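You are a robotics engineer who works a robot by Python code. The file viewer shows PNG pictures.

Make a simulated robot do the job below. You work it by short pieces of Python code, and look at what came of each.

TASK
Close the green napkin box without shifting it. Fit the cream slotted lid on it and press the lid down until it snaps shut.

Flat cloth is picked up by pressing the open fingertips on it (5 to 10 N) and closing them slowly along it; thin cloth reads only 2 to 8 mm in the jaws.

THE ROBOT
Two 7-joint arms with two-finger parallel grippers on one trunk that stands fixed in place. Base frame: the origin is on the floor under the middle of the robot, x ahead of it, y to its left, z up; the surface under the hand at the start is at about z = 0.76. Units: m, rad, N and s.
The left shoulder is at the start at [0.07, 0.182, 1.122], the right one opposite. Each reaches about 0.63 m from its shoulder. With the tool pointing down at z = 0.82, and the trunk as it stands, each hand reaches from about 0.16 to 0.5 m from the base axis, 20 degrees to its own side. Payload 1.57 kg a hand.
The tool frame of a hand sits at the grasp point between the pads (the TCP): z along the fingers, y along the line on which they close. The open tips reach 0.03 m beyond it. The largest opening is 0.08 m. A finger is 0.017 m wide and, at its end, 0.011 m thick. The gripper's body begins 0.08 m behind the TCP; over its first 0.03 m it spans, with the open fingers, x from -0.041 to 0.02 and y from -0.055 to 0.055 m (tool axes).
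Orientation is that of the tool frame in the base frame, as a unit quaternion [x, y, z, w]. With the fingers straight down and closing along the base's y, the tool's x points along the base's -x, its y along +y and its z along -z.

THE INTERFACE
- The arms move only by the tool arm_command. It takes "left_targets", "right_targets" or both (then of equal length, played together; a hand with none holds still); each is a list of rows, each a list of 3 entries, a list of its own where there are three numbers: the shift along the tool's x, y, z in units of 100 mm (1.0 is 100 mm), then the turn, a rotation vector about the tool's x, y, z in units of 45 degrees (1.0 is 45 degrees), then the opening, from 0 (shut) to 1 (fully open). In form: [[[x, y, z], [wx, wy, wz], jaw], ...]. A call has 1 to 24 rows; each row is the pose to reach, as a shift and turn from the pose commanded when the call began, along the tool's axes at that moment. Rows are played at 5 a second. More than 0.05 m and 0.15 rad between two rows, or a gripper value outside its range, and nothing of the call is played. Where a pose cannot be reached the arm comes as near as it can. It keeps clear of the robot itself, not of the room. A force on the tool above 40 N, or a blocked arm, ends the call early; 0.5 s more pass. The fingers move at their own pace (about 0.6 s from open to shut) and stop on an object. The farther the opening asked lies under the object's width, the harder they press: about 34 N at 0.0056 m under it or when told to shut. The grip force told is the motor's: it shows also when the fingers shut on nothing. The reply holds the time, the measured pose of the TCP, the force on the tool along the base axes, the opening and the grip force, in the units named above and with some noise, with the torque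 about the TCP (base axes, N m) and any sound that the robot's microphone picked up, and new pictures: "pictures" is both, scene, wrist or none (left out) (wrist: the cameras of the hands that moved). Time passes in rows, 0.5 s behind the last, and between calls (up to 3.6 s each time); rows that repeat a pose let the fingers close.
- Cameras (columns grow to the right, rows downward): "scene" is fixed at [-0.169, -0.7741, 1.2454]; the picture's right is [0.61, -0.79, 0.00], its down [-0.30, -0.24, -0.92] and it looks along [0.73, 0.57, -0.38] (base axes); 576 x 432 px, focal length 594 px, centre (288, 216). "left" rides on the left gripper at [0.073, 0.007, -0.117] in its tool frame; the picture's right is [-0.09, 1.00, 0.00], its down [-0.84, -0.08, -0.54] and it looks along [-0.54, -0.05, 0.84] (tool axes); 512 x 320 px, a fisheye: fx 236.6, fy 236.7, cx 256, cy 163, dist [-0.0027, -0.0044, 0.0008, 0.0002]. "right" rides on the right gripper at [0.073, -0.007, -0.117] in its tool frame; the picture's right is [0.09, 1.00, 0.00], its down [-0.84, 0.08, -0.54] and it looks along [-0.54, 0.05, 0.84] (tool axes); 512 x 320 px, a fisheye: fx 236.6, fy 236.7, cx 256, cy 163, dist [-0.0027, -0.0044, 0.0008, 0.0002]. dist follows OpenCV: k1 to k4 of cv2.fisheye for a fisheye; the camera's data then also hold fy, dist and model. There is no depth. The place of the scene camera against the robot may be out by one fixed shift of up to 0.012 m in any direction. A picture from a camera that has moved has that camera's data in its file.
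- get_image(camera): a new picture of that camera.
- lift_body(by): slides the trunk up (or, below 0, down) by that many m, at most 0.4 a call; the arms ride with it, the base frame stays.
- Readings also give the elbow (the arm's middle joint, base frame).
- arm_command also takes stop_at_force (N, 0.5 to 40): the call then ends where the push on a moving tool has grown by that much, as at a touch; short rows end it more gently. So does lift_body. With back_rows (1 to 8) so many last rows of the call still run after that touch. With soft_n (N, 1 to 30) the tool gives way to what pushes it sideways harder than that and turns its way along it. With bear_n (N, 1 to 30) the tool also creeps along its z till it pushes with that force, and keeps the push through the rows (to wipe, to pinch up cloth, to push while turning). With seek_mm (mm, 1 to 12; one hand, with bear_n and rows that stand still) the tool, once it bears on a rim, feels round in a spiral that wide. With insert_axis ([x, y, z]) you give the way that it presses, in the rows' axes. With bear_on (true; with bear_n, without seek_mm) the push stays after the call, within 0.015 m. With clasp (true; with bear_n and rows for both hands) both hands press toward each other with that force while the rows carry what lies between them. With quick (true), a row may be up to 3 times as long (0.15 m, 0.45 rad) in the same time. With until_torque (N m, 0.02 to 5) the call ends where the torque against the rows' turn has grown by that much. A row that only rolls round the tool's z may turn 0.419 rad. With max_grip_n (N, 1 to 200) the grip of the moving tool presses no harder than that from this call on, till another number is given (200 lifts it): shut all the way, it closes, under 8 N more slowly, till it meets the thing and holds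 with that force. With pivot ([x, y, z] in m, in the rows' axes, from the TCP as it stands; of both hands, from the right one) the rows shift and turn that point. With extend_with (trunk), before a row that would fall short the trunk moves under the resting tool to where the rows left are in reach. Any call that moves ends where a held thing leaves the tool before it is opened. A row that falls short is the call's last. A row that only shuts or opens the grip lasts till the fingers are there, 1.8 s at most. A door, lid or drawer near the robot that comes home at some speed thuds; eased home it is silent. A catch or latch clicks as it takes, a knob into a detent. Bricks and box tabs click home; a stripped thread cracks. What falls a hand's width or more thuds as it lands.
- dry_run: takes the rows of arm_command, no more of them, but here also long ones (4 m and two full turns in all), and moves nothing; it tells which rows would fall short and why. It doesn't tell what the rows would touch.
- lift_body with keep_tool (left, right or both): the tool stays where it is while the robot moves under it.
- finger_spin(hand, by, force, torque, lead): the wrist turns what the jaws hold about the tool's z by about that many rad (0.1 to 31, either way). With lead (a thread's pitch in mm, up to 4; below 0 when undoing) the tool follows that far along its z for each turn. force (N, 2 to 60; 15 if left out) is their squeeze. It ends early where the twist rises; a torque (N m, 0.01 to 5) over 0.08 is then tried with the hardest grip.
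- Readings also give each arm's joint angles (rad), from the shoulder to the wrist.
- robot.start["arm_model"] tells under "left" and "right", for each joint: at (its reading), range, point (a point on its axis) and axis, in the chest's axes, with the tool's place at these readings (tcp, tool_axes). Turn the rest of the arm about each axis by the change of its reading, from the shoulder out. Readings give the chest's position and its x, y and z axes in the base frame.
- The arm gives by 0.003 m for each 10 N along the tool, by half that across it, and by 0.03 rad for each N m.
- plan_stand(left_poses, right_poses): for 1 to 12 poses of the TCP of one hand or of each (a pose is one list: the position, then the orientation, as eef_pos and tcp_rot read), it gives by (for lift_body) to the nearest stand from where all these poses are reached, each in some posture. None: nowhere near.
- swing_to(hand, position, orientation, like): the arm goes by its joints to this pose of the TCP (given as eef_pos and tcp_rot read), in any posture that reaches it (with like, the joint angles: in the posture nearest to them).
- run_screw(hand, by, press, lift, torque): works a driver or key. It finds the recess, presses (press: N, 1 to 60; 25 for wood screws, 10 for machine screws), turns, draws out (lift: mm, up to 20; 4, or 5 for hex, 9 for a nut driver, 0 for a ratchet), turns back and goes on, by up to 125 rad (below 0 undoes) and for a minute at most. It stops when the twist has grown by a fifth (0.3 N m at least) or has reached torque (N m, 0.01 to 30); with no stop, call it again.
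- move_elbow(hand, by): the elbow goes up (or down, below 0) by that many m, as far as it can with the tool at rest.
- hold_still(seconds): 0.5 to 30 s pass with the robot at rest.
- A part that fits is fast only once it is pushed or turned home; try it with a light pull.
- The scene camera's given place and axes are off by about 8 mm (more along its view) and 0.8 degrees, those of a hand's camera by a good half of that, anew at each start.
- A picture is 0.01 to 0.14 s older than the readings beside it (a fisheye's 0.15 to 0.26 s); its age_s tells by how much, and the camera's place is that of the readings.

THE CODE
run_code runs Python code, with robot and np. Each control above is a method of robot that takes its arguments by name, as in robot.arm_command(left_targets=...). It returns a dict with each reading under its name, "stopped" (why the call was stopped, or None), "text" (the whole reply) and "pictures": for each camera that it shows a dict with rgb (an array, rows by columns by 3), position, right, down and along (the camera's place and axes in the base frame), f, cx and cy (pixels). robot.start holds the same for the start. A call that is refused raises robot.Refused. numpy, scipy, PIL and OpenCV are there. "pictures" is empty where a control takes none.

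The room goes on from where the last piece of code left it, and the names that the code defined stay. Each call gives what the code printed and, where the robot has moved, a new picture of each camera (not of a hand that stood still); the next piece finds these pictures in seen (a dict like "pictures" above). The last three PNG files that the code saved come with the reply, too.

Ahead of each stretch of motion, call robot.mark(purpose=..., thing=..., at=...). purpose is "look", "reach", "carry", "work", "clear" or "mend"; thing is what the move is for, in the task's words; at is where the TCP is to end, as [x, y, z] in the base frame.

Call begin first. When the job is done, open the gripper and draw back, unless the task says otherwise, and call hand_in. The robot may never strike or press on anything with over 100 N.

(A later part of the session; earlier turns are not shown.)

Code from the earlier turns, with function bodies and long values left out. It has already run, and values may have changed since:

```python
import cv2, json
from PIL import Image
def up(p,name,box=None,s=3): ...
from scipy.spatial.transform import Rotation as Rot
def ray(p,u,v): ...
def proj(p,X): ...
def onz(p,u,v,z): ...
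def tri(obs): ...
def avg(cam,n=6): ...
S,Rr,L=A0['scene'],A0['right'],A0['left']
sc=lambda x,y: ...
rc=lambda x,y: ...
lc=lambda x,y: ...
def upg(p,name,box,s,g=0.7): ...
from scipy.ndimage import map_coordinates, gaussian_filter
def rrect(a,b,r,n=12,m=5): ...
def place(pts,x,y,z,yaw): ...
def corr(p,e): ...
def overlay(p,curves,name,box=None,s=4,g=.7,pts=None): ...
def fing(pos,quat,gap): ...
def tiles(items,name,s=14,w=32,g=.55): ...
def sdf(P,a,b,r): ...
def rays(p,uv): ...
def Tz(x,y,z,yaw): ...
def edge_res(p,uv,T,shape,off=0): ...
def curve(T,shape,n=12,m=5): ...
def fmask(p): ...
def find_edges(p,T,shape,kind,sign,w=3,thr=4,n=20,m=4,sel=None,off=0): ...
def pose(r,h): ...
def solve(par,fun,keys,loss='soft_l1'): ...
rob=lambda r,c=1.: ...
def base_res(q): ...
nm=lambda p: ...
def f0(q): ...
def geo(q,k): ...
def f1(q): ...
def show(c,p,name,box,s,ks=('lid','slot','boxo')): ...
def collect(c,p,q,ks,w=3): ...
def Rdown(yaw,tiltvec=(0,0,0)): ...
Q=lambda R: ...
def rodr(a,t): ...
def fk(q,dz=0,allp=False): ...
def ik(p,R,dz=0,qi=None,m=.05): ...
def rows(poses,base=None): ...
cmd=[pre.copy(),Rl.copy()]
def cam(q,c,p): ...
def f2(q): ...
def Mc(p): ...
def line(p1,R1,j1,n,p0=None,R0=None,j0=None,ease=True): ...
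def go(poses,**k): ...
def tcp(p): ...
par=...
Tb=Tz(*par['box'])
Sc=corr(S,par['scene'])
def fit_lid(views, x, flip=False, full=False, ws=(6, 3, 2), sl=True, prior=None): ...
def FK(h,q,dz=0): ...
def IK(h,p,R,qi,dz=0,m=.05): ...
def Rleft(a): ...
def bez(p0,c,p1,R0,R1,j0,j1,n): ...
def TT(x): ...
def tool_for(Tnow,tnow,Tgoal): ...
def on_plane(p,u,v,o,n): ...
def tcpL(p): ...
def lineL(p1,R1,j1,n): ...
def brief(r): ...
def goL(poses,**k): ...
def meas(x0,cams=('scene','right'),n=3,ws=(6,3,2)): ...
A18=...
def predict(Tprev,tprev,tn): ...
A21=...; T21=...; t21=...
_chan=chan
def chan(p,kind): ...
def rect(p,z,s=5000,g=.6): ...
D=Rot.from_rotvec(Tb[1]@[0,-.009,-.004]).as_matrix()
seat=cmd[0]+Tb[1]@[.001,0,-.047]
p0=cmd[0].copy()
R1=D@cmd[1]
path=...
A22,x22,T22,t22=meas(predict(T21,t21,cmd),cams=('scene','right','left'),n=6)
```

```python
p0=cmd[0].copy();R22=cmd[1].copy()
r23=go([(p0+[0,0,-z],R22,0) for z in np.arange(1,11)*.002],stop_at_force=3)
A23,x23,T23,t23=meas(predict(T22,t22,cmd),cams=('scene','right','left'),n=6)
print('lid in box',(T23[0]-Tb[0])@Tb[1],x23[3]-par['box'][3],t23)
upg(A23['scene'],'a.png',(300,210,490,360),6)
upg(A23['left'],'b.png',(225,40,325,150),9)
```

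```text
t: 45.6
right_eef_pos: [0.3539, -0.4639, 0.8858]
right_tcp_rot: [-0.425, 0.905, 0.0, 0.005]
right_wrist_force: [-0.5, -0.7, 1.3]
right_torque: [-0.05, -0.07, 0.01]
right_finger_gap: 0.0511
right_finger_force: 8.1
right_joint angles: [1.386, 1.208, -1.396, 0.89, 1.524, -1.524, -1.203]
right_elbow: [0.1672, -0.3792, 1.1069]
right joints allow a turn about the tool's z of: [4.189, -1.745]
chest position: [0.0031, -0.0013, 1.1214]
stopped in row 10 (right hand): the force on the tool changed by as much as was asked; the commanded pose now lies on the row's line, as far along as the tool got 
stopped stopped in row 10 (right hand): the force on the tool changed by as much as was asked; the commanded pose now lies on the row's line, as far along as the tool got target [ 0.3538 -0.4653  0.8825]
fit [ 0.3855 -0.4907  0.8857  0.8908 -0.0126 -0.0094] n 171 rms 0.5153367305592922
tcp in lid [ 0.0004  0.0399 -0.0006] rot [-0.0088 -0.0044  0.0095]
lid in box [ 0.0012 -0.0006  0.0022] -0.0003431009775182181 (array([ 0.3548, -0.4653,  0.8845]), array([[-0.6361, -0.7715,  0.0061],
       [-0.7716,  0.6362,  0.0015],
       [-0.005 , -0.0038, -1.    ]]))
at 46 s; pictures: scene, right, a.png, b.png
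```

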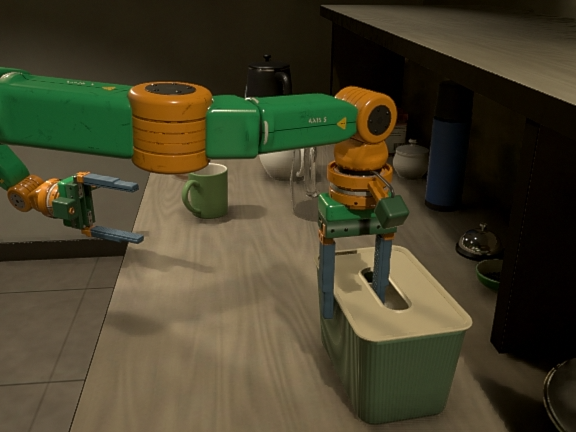

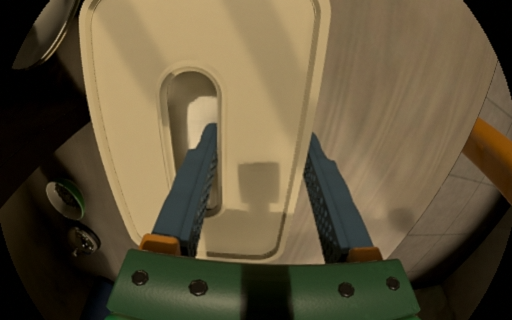

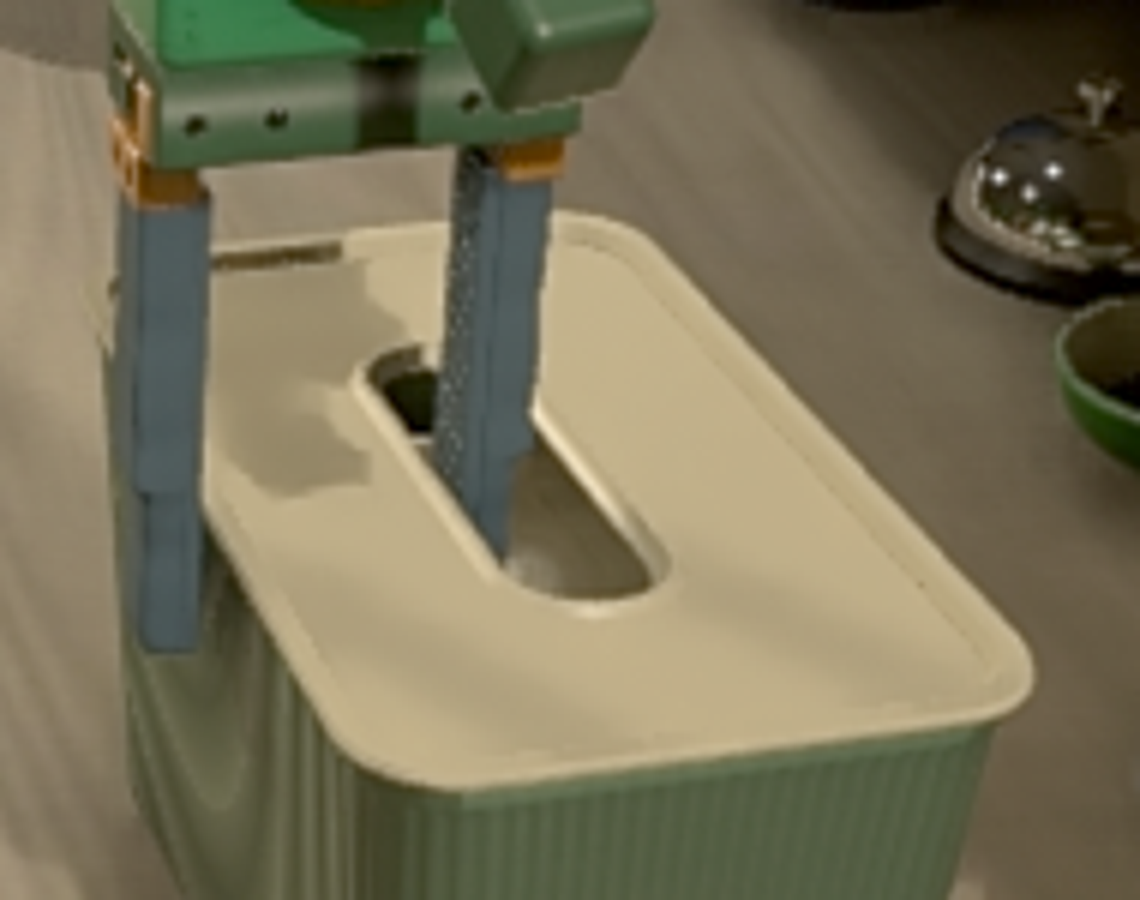

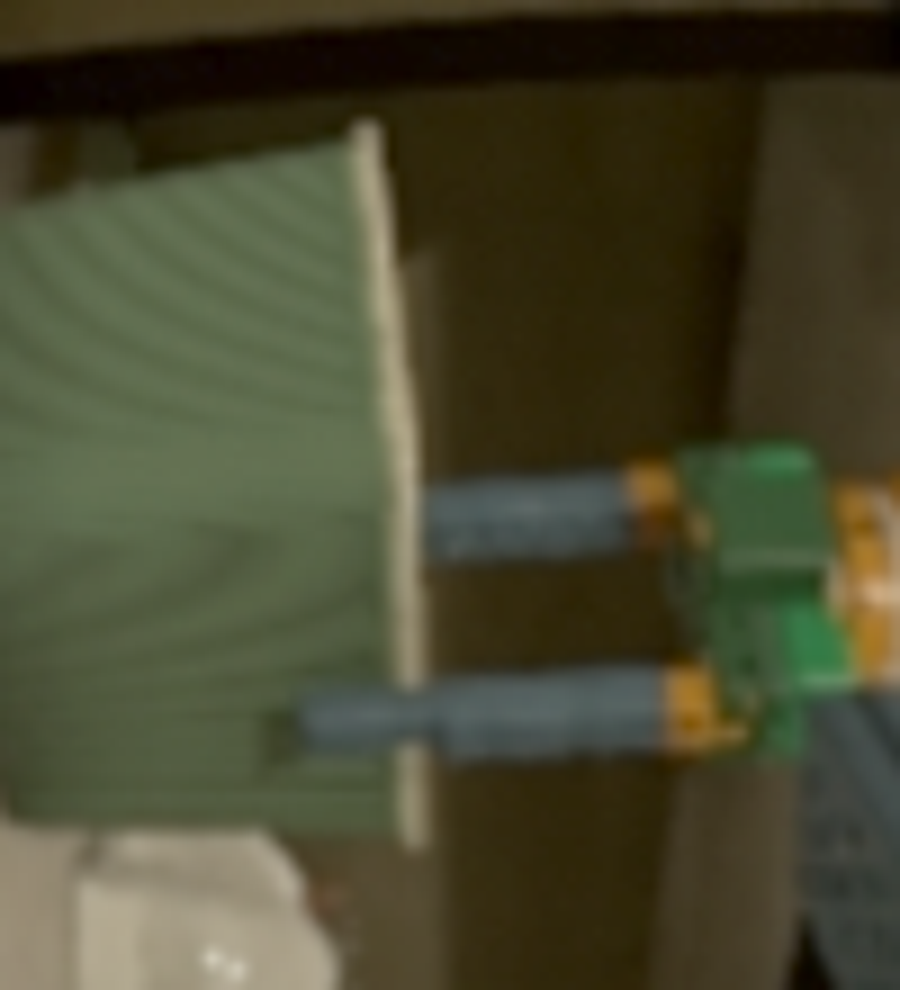

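```python
cmd[0]=np.array([.3538,-.4653,.8845]);cmd[1]=R22.copy()
Rv=Rdown(.881)
prs=Tb[0]+Tb[1]@[.0005,.031,0];prs[2]=.918
robot.mark(purpose='reach',thing='cream slotted lid',at=prs.tolist())
p0=cmd[0].copy();top=p0+[0,0,.044]
path=[(p0,R22,.78)]+line(top,R22,.78,3,j0=.78)+[(top+[0,0,.002]+Tb[1]@[0,-.001,0],R22,.78)]
m=prs+[0,0,.011]
path+=line(m,Rv,0,3,p0=path[-1][0],R0=R22,j0=.78,ease=False)+line(prs,Rv,0,3,p0=m,R0=Rv,j0=0)
r24=go(path,max_grip_n=200)
```

```text
t: 48.5
right_eef_pos: [0.3611, -0.4703, 0.9182]
right_tcp_rot: [-0.426, 0.905, -0.002, 0.001]
right_wrist_force: [-0.7, -0.3, 0.2]
right_torque: [-0.03, 0.0, 0.02]
right_finger_gap: 0.0
right_finger_force: 24.7
right_joint angles: [1.494, 1.15, -1.358, 0.775, 1.443, -1.642, -1.264]
right_elbow: [0.1785, -0.3735, 1.1156]
right joints allow a turn about the tool's z of: [4.189, -1.745]
chest position: [0.0034, -0.0015, 1.1214]
heard: snap 
stopped None target [ 0.3605 -0.4713  0.918 ]
at 49 s; pictures: scene, right
```

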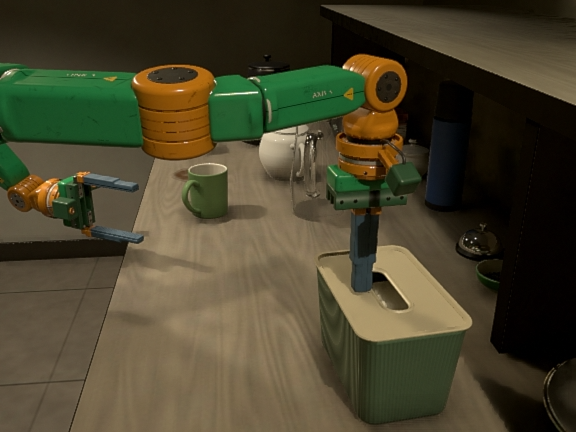

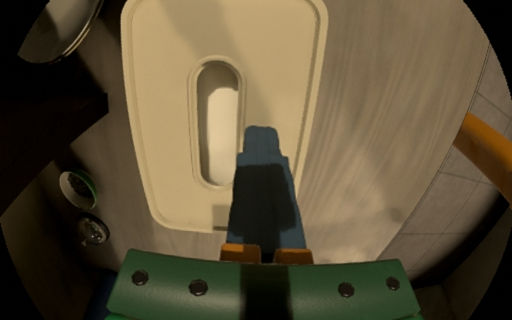

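```python
A24,x24,T24,t24=meas(x23,cams=('scene','right','left'),n=6)
robot.mark(purpose='work',thing='cream slotted lid',at=(prs-[0,0,.003]).tolist())
r25=go([(cmd[0],cmd[1],0)]*8,bear_n=25)
A25,x25,T25,t25=meas(x24,cams=('scene','right','left'),n=6);print(t24[0],t25[0])
upg(A25['scene'],'a.png',(300,210,490,432),5)
upg(A25['left'],'b.png',(205,40,325,150),8)
```

```text
fit [ 0.3831 -0.4915  0.8869  0.8926 -0.0094 -0.011 ] n 172 rms 0.4666261592244006
tcp in lid [0.0014 0.0309 0.0313] rot [-0.0041 -0.0109  0.0115]
t: 50.3
right_eef_pos: [0.3591, -0.4689, 0.9143]
right_tcp_rot: [-0.425, 0.905, -0.008, 0.003]
right_wrist_force: [2.1, -6.0, 24.8]
right_mean force: [1.56, -5.06, 19.22]
right_torque: [-0.17, -0.07, 0.04]
right_finger_gap: 0.0
right_finger_force: 25.1
right_joint angles: [1.47, 1.145, -1.353, 0.768, 1.445, -1.613, -1.264]
right_elbow: [0.1802, -0.3709, 1.1126]
right joints allow a turn about the tool's z of: [4.189, -1.745]
chest position: [-0.0004, 0.0017, 1.1213] 
stopped None target [ 0.3605 -0.4713  0.918 ]
fit [ 0.3843 -0.4903  0.8854  0.8897 -0.0218 -0.0042] n 167 rms 0.3817154514376244
tcp in lid [-0.0001  0.0308  0.0275] rot [-0.0028 -0.0097  0.0097]
[ 0.3594 -0.4711  0.918 ] [ 0.3598 -0.4707  0.9122]
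at 50 s; pictures: scene, right, a.png, b.png
```

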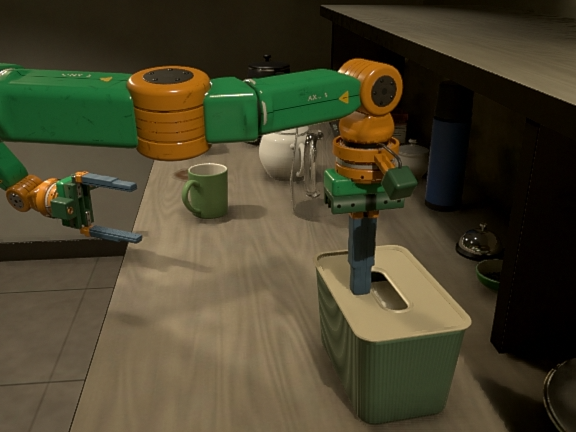

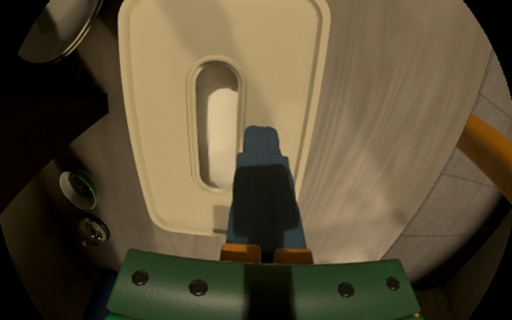

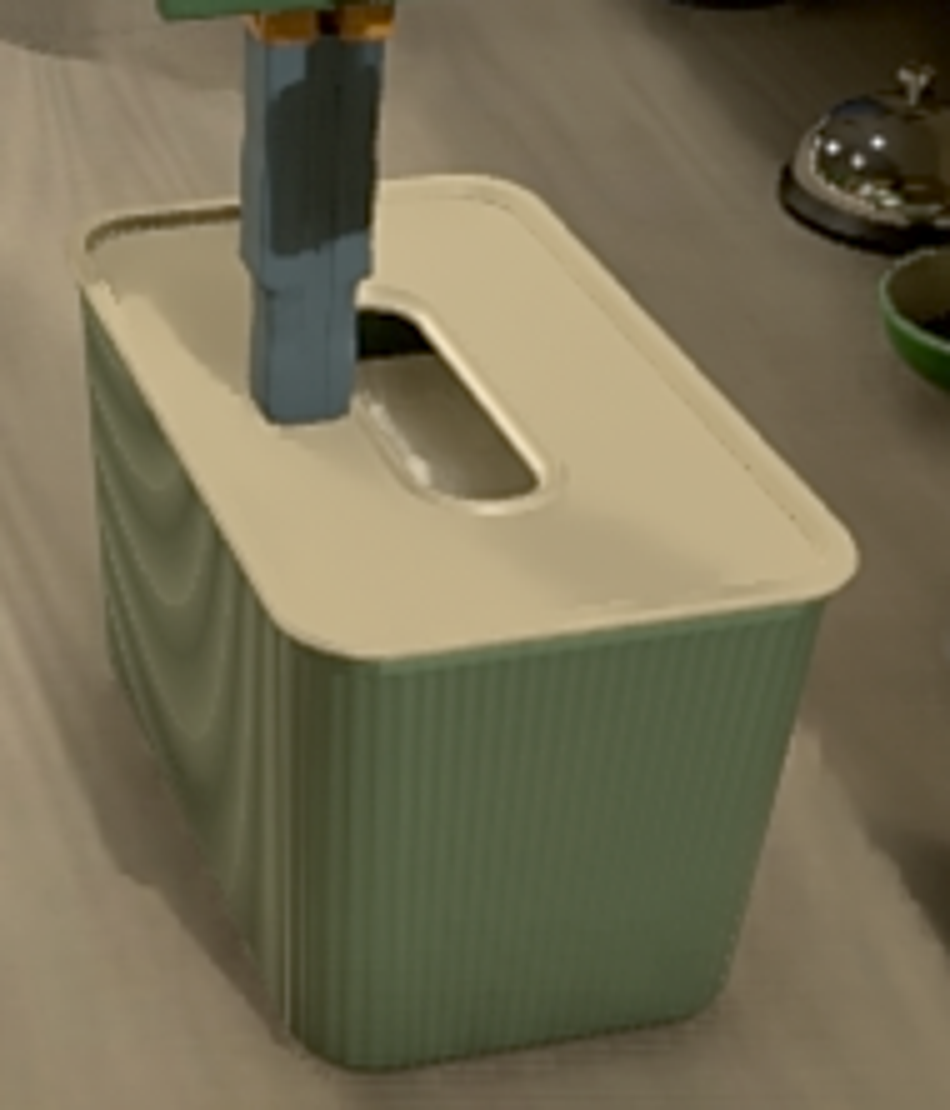

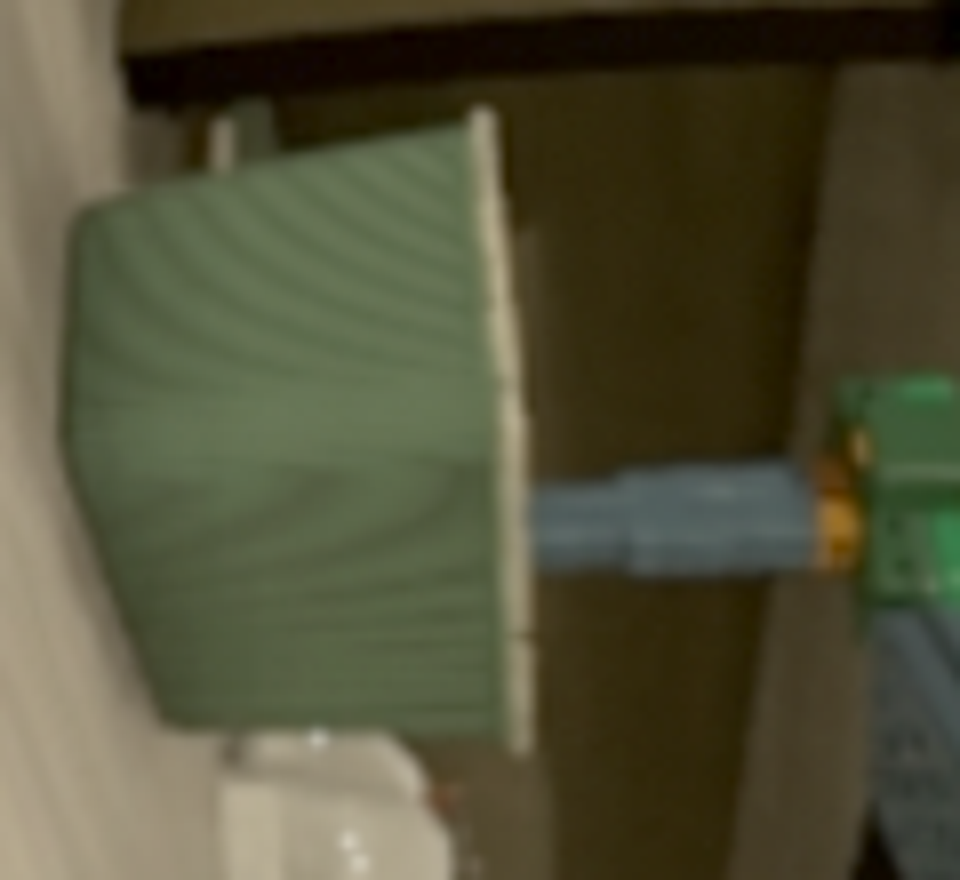

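```python
cmd[0]=np.array([.3605,-.4713,.9125]);cmd[1]=Rv.copy()
gp=np.array([.3535,-.4655,.893])
robot.mark(purpose='reach',thing='cream slotted lid',at=gp.tolist())
p0=cmd[0].copy();a=p0+[0,0,.015];b=np.r_[gp[:2],.933]
path=line(a,Rv,0,3)+line(b,Rv,.78,3,p0=a,R0=Rv,j0=0,ease=False)
r26=go(path)
A26,x26,T26,t26=meas(x24,cams=('scene','right','left'),n=6);print(t26)
```

```text
t: 51.8
right_eef_pos: [0.3544, -0.4649, 0.9258]
right_tcp_rot: [-0.425, 0.905, -0.003, -0.001]
right_wrist_force: [-0.5, -0.7, -0.3]
right_torque: [0.0, 0.0, -0.01]
right_finger_gap: 0.0627
right_finger_force: 0.0
right_joint angles: [1.491, 1.216, -1.339, 0.915, 1.447, -1.672, -1.19]
right_elbow: [0.1681, -0.3818, 1.1179]
right joints allow a turn about the tool's z of: [4.189, -1.745]
chest position: [0.0026, -0.0024, 1.1202] 
stopped None target [ 0.3535 -0.4655  0.933 ]
fit [ 0.3836 -0.4909  0.8866  0.8891 -0.0084 -0.0089] n 181 rms 0.49185551597180577
tcp in lid [0.0001 0.039  0.0382] rot [-0.0008 -0.011   0.0097]
(array([ 0.3529, -0.4662,  0.9244]), array([[-0.6377, -0.7703,  0.0045],
       [-0.7703,  0.6376, -0.0063],
       [ 0.002 , -0.0075, -1.    ]]))
at 52 s; pictures: scene, right
```

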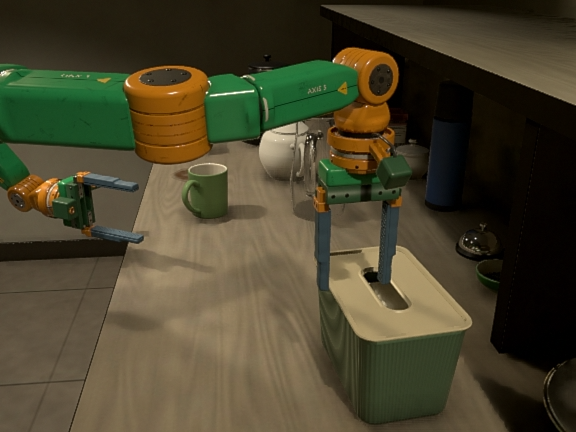

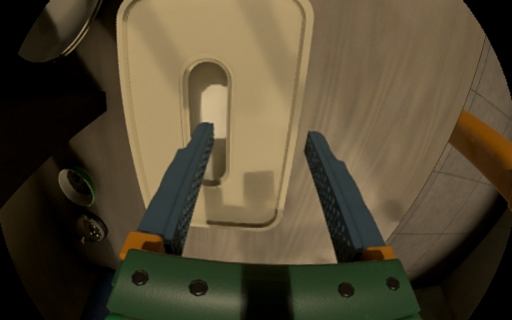

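```python
cmd[0]=t26[0].copy()
gp=cmd[0]+Tb[1]@[0,.0009,0];gp[2]=.892
r27=go(line(gp,cmd[1],.78,3))
r27=go([(cmd[0],cmd[1],0)],max_grip_n=8)
A27,x27,T27,t27=meas(x26,cams=('scene','right','left'),n=6)
robot.mark(purpose='work',thing='cream slotted lid',at=(gp+[0,0,.002]).tolist())
r28=go([(gp+[0,0,z],cmd[1],0) for z in (.001,.002,.002,.002,.002)])
A28,x28,T28,t28=meas(x27,cams=('scene','right','left'),n=6);print(t27[0],t28[0])
Image.fromarray(np.hstack([A['scene']['rgb'][230:432,305:485] for A in (A27,A28)]+[np.clip(128+4*(A28['scene']['rgb'].astype(int)-A27['scene']['rgb']),0,255).astype(np.uint8)[230:432,305:485]])).resize((1620,606),Image.BICUBIC).save('a.png')
```

```text
t: 52.9
right_eef_pos: [0.3524, -0.464, 0.8911]
right_tcp_rot: [-0.425, 0.905, -0.002, -0.001]
right_wrist_force: [-0.2, -0.4, -0.9]
right_torque: [0.01, 0.01, 0.0]
right_finger_gap: 0.0627
right_finger_force: 0.0
right_joint angles: [1.375, 1.218, -1.344, 0.92, 1.487, -1.56, -1.185]
right_elbow: [0.1649, -0.3768, 1.1082]
right joints allow a turn about the tool's z of: [4.189, -1.745]
chest position: [0.0028, -0.0025, 1.1202] 
stopped None target [ 0.3522 -0.4657  0.892 ]
t: 54.1
right_eef_pos: [0.3523, -0.465, 0.8923]
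right_tcp_rot: [-0.425, 0.905, -0.002, -0.001]
right_wrist_force: [1.1, -0.2, -0.1]
right_mean force: [-0.07, -0.19, 0.3]
right_torque: [0.1, 0.05, 0.0]
right_finger_gap: 0.051
right_finger_force: 8.0
right_joint angles: [1.374, 1.225, -1.342, 0.929, 1.487, -1.559, -1.183]
right_elbow: [0.1633, -0.3825, 1.1061]
right joints allow a turn about the tool's z of: [4.189, -1.745]
chest position: [0.0029, -0.0026, 1.1202] 
stopped None target [ 0.3522 -0.4657  0.892 ]
fit [ 0.3843 -0.4897  0.8855  0.884  -0.0198 -0.0084] n 163 rms 0.5295963058230985
tcp in lid [-0.0002  0.0399  0.0063] rot [-0.0137 -0.0133  0.0032]
t: 55.2
right_eef_pos: [0.3542, -0.4649, 0.8937]
right_tcp_rot: [-0.425, 0.905, -0.001, -0.001]
right_wrist_force: [-0.7, -0.4, -1.9]
right_mean force: [-0.08, -0.12, -1.99]
right_torque: [0.03, 0.07, -0.02]
right_finger_gap: 0.0509
right_finger_force: 7.6
right_joint angles: [1.379, 1.22, -1.34, 0.922, 1.484, -1.567, -1.185]
right_elbow: [0.1661, -0.3803, 1.1076]
right joints allow a turn about the tool's z of: [4.189, -1.745]
chest position: [0.0031, -0.0024, 1.1199] 
stopped None target [ 0.3522 -0.4657  0.894 ]
fit [ 0.3842 -0.4912  0.8875  0.8776 -0.0127 -0.0112] n 152 rms 0.6239166762068712
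tcp in lid [-0.0012  0.0396  0.0073] rot [-0.0097 -0.0183 -0.0045]
[ 0.3533 -0.4645  0.891 ] [ 0.3528 -0.4668  0.8943]
at 55 s; pictures: scene, right, a.png
```

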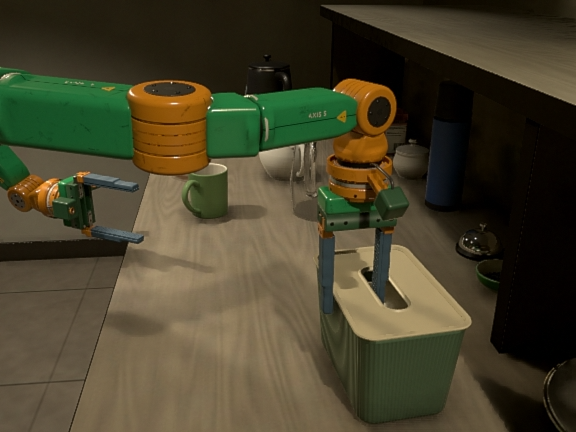

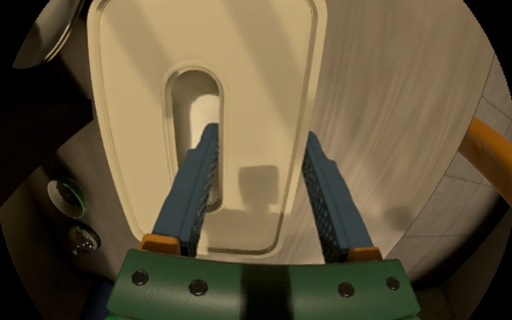

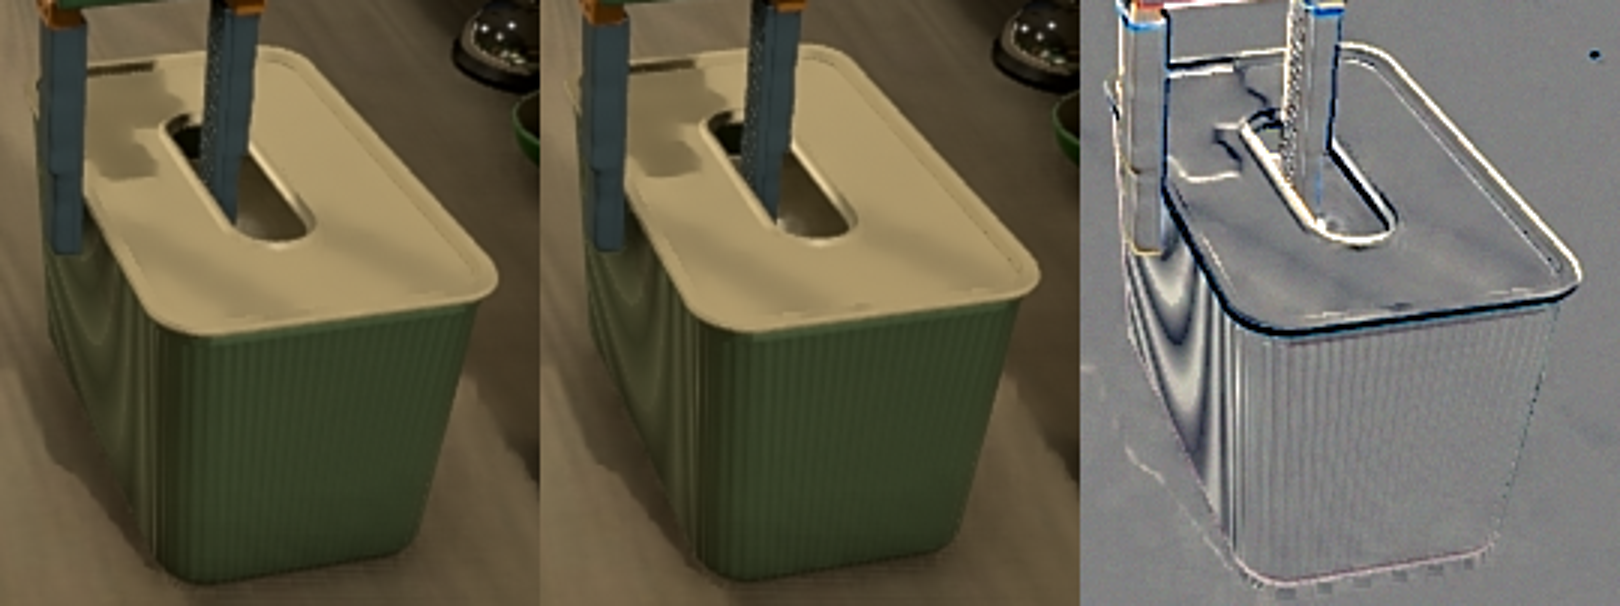

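```python
end=np.array([.30,-.385,.99])
robot.mark(purpose='clear',thing='green napkin box',at=end.tolist())
dn=gp-[0,0,.0003];R=cmd[1].copy();a=dn+[0,0,.045]
r29=go([(gp+[0,0,.0008],R,0),(dn,R,0),(dn,R,.78)])
r30=go(line(a,R,.78,3,ease=False)+bez(a,a+[0,0,.04],end,R,R,.78,1,6))
A30={c:avg(c,6) for c in ('scene','right','left')}
x30,T30=fit_lid([corr(A30[c],par[c]) for c in ('scene','right')],x26.copy(),full=True)
print('lid in first box frame',(T30[0]-Tb[0])@Tb[1],x30[3]-par['box'][3])
Image.fromarray(np.hstack([A['rgb'][230:432,305:485] for A in (S,A30['scene'])]+[np.clip(128+3*(A30['scene']['rgb'].astype(int)-S['rgb']),0,255).astype(np.uint8)[230:432,305:485]])).resize((1620,606),Image.BICUBIC).save('a.png')
upg(A30['left'],'b.png',(205,40,325,150),8)
```

```text
t: 56.1
right_eef_pos: [0.3549, -0.4632, 0.8925]
right_tcp_rot: [-0.426, 0.905, 0.0, -0.002]
right_wrist_force: [0.3, 0.2, -0.1]
right_torque: [0.01, 0.01, 0.01]
right_finger_gap: 0.062
right_finger_force: 0.2
right_joint angles: [1.375, 1.213, -1.34, 0.911, 1.484, -1.564, -1.19]
right_elbow: [0.1634, -0.3795, 1.1069]
right joints allow a turn about the tool's z of: [4.189, -1.745]
chest position: [0.0032, -0.0012, 1.1208] 
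stopped None target [ 0.3522 -0.4657  0.8917]
t: 58.4
right_eef_pos: [0.3007, -0.3823, 0.9906]
right_tcp_rot: [-0.426, 0.905, -0.003, 0.001]
right_wrist_force: [0.5, 0.0, -0.1]
right_torque: [0.0, -0.02, -0.01]
right_finger_gap: 0.0797
right_finger_force: 0.1
right_joint angles: [1.564, 1.487, -1.196, 1.689, 1.607, -1.93, -0.674]
right_elbow: [0.1097, -0.3979, 1.1281]
right joints allow a turn about the tool's z of: [3.665, -2.269]
chest position: [0.0027, -0.0019, 1.1209] 
stopped None target [ 0.3   -0.385  0.99 ]
fit [ 0.384  -0.4901  0.8852  0.8819 -0.0025 -0.0069] n 210 rms 0.5445411158808419
lid in first box frame [0.0006 0.0009 0.0018] -0.009200601201468595
at 58 s; pictures: scene, right, a.png, b.png
```

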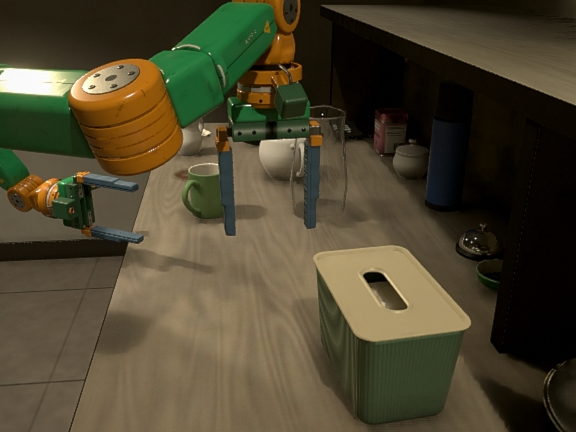

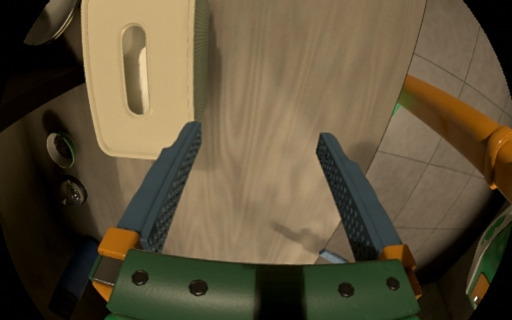

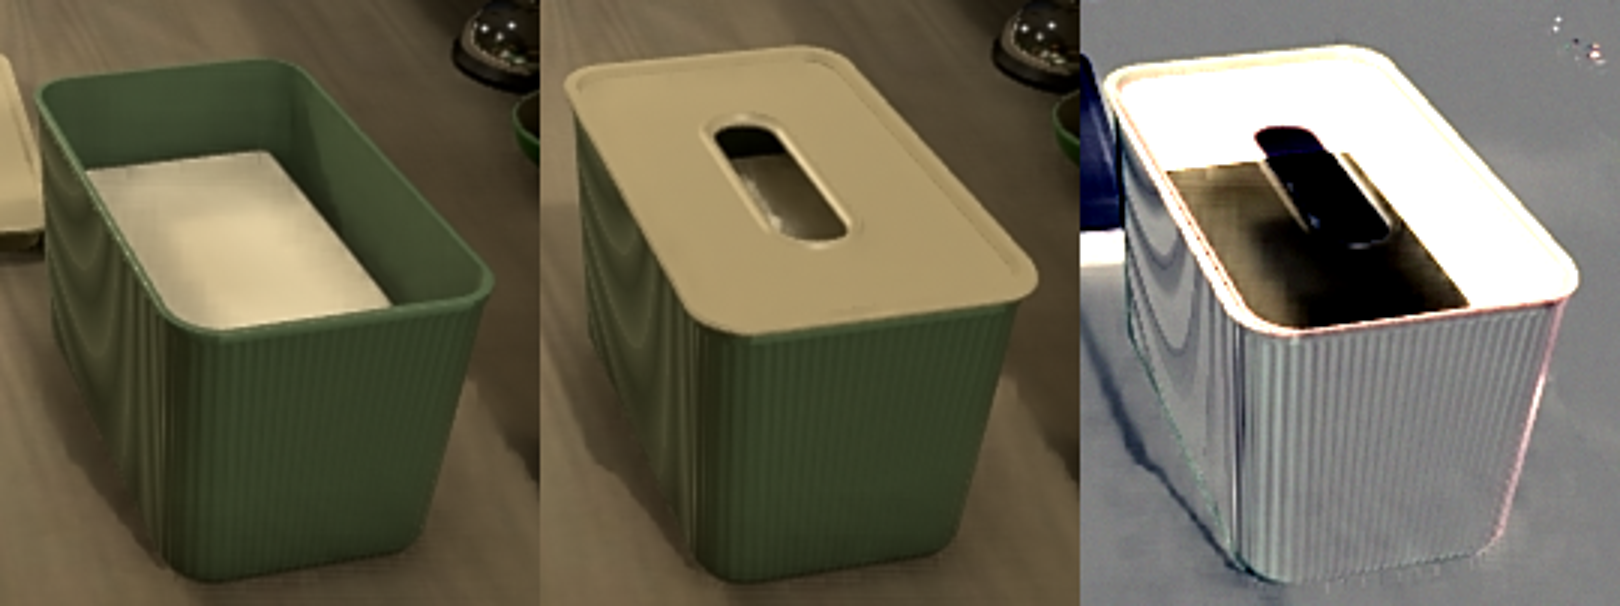

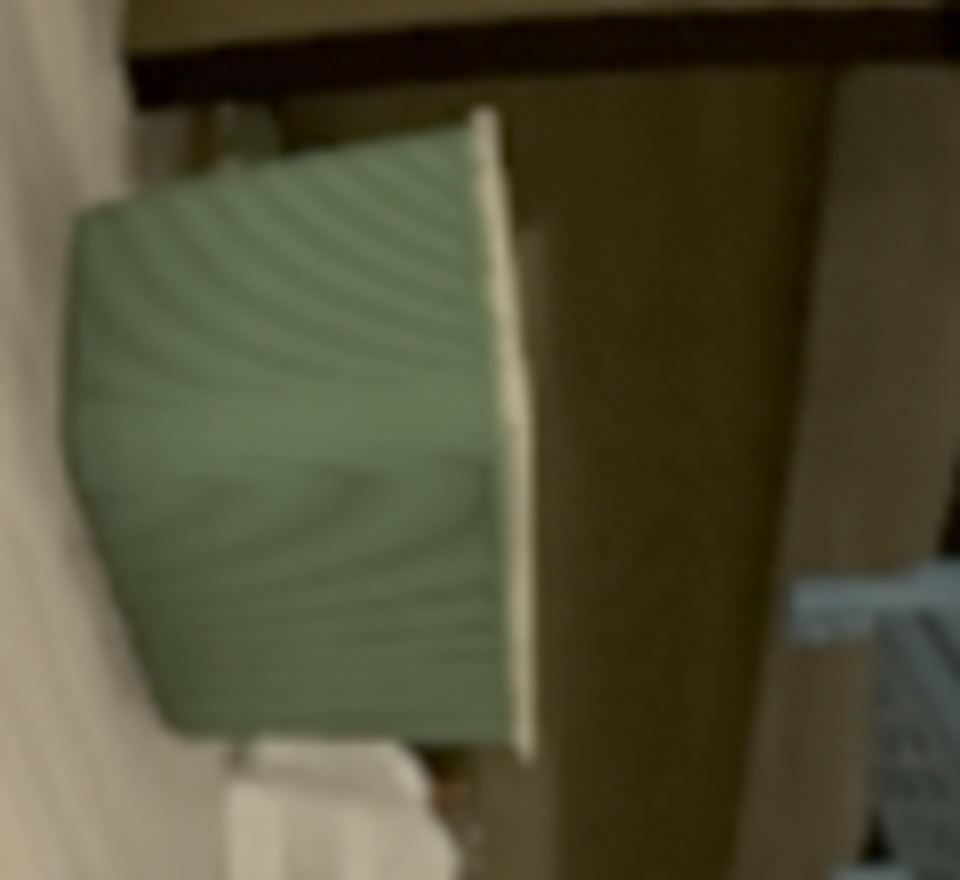

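Request:
hand_in()

```text
Handed in.
```

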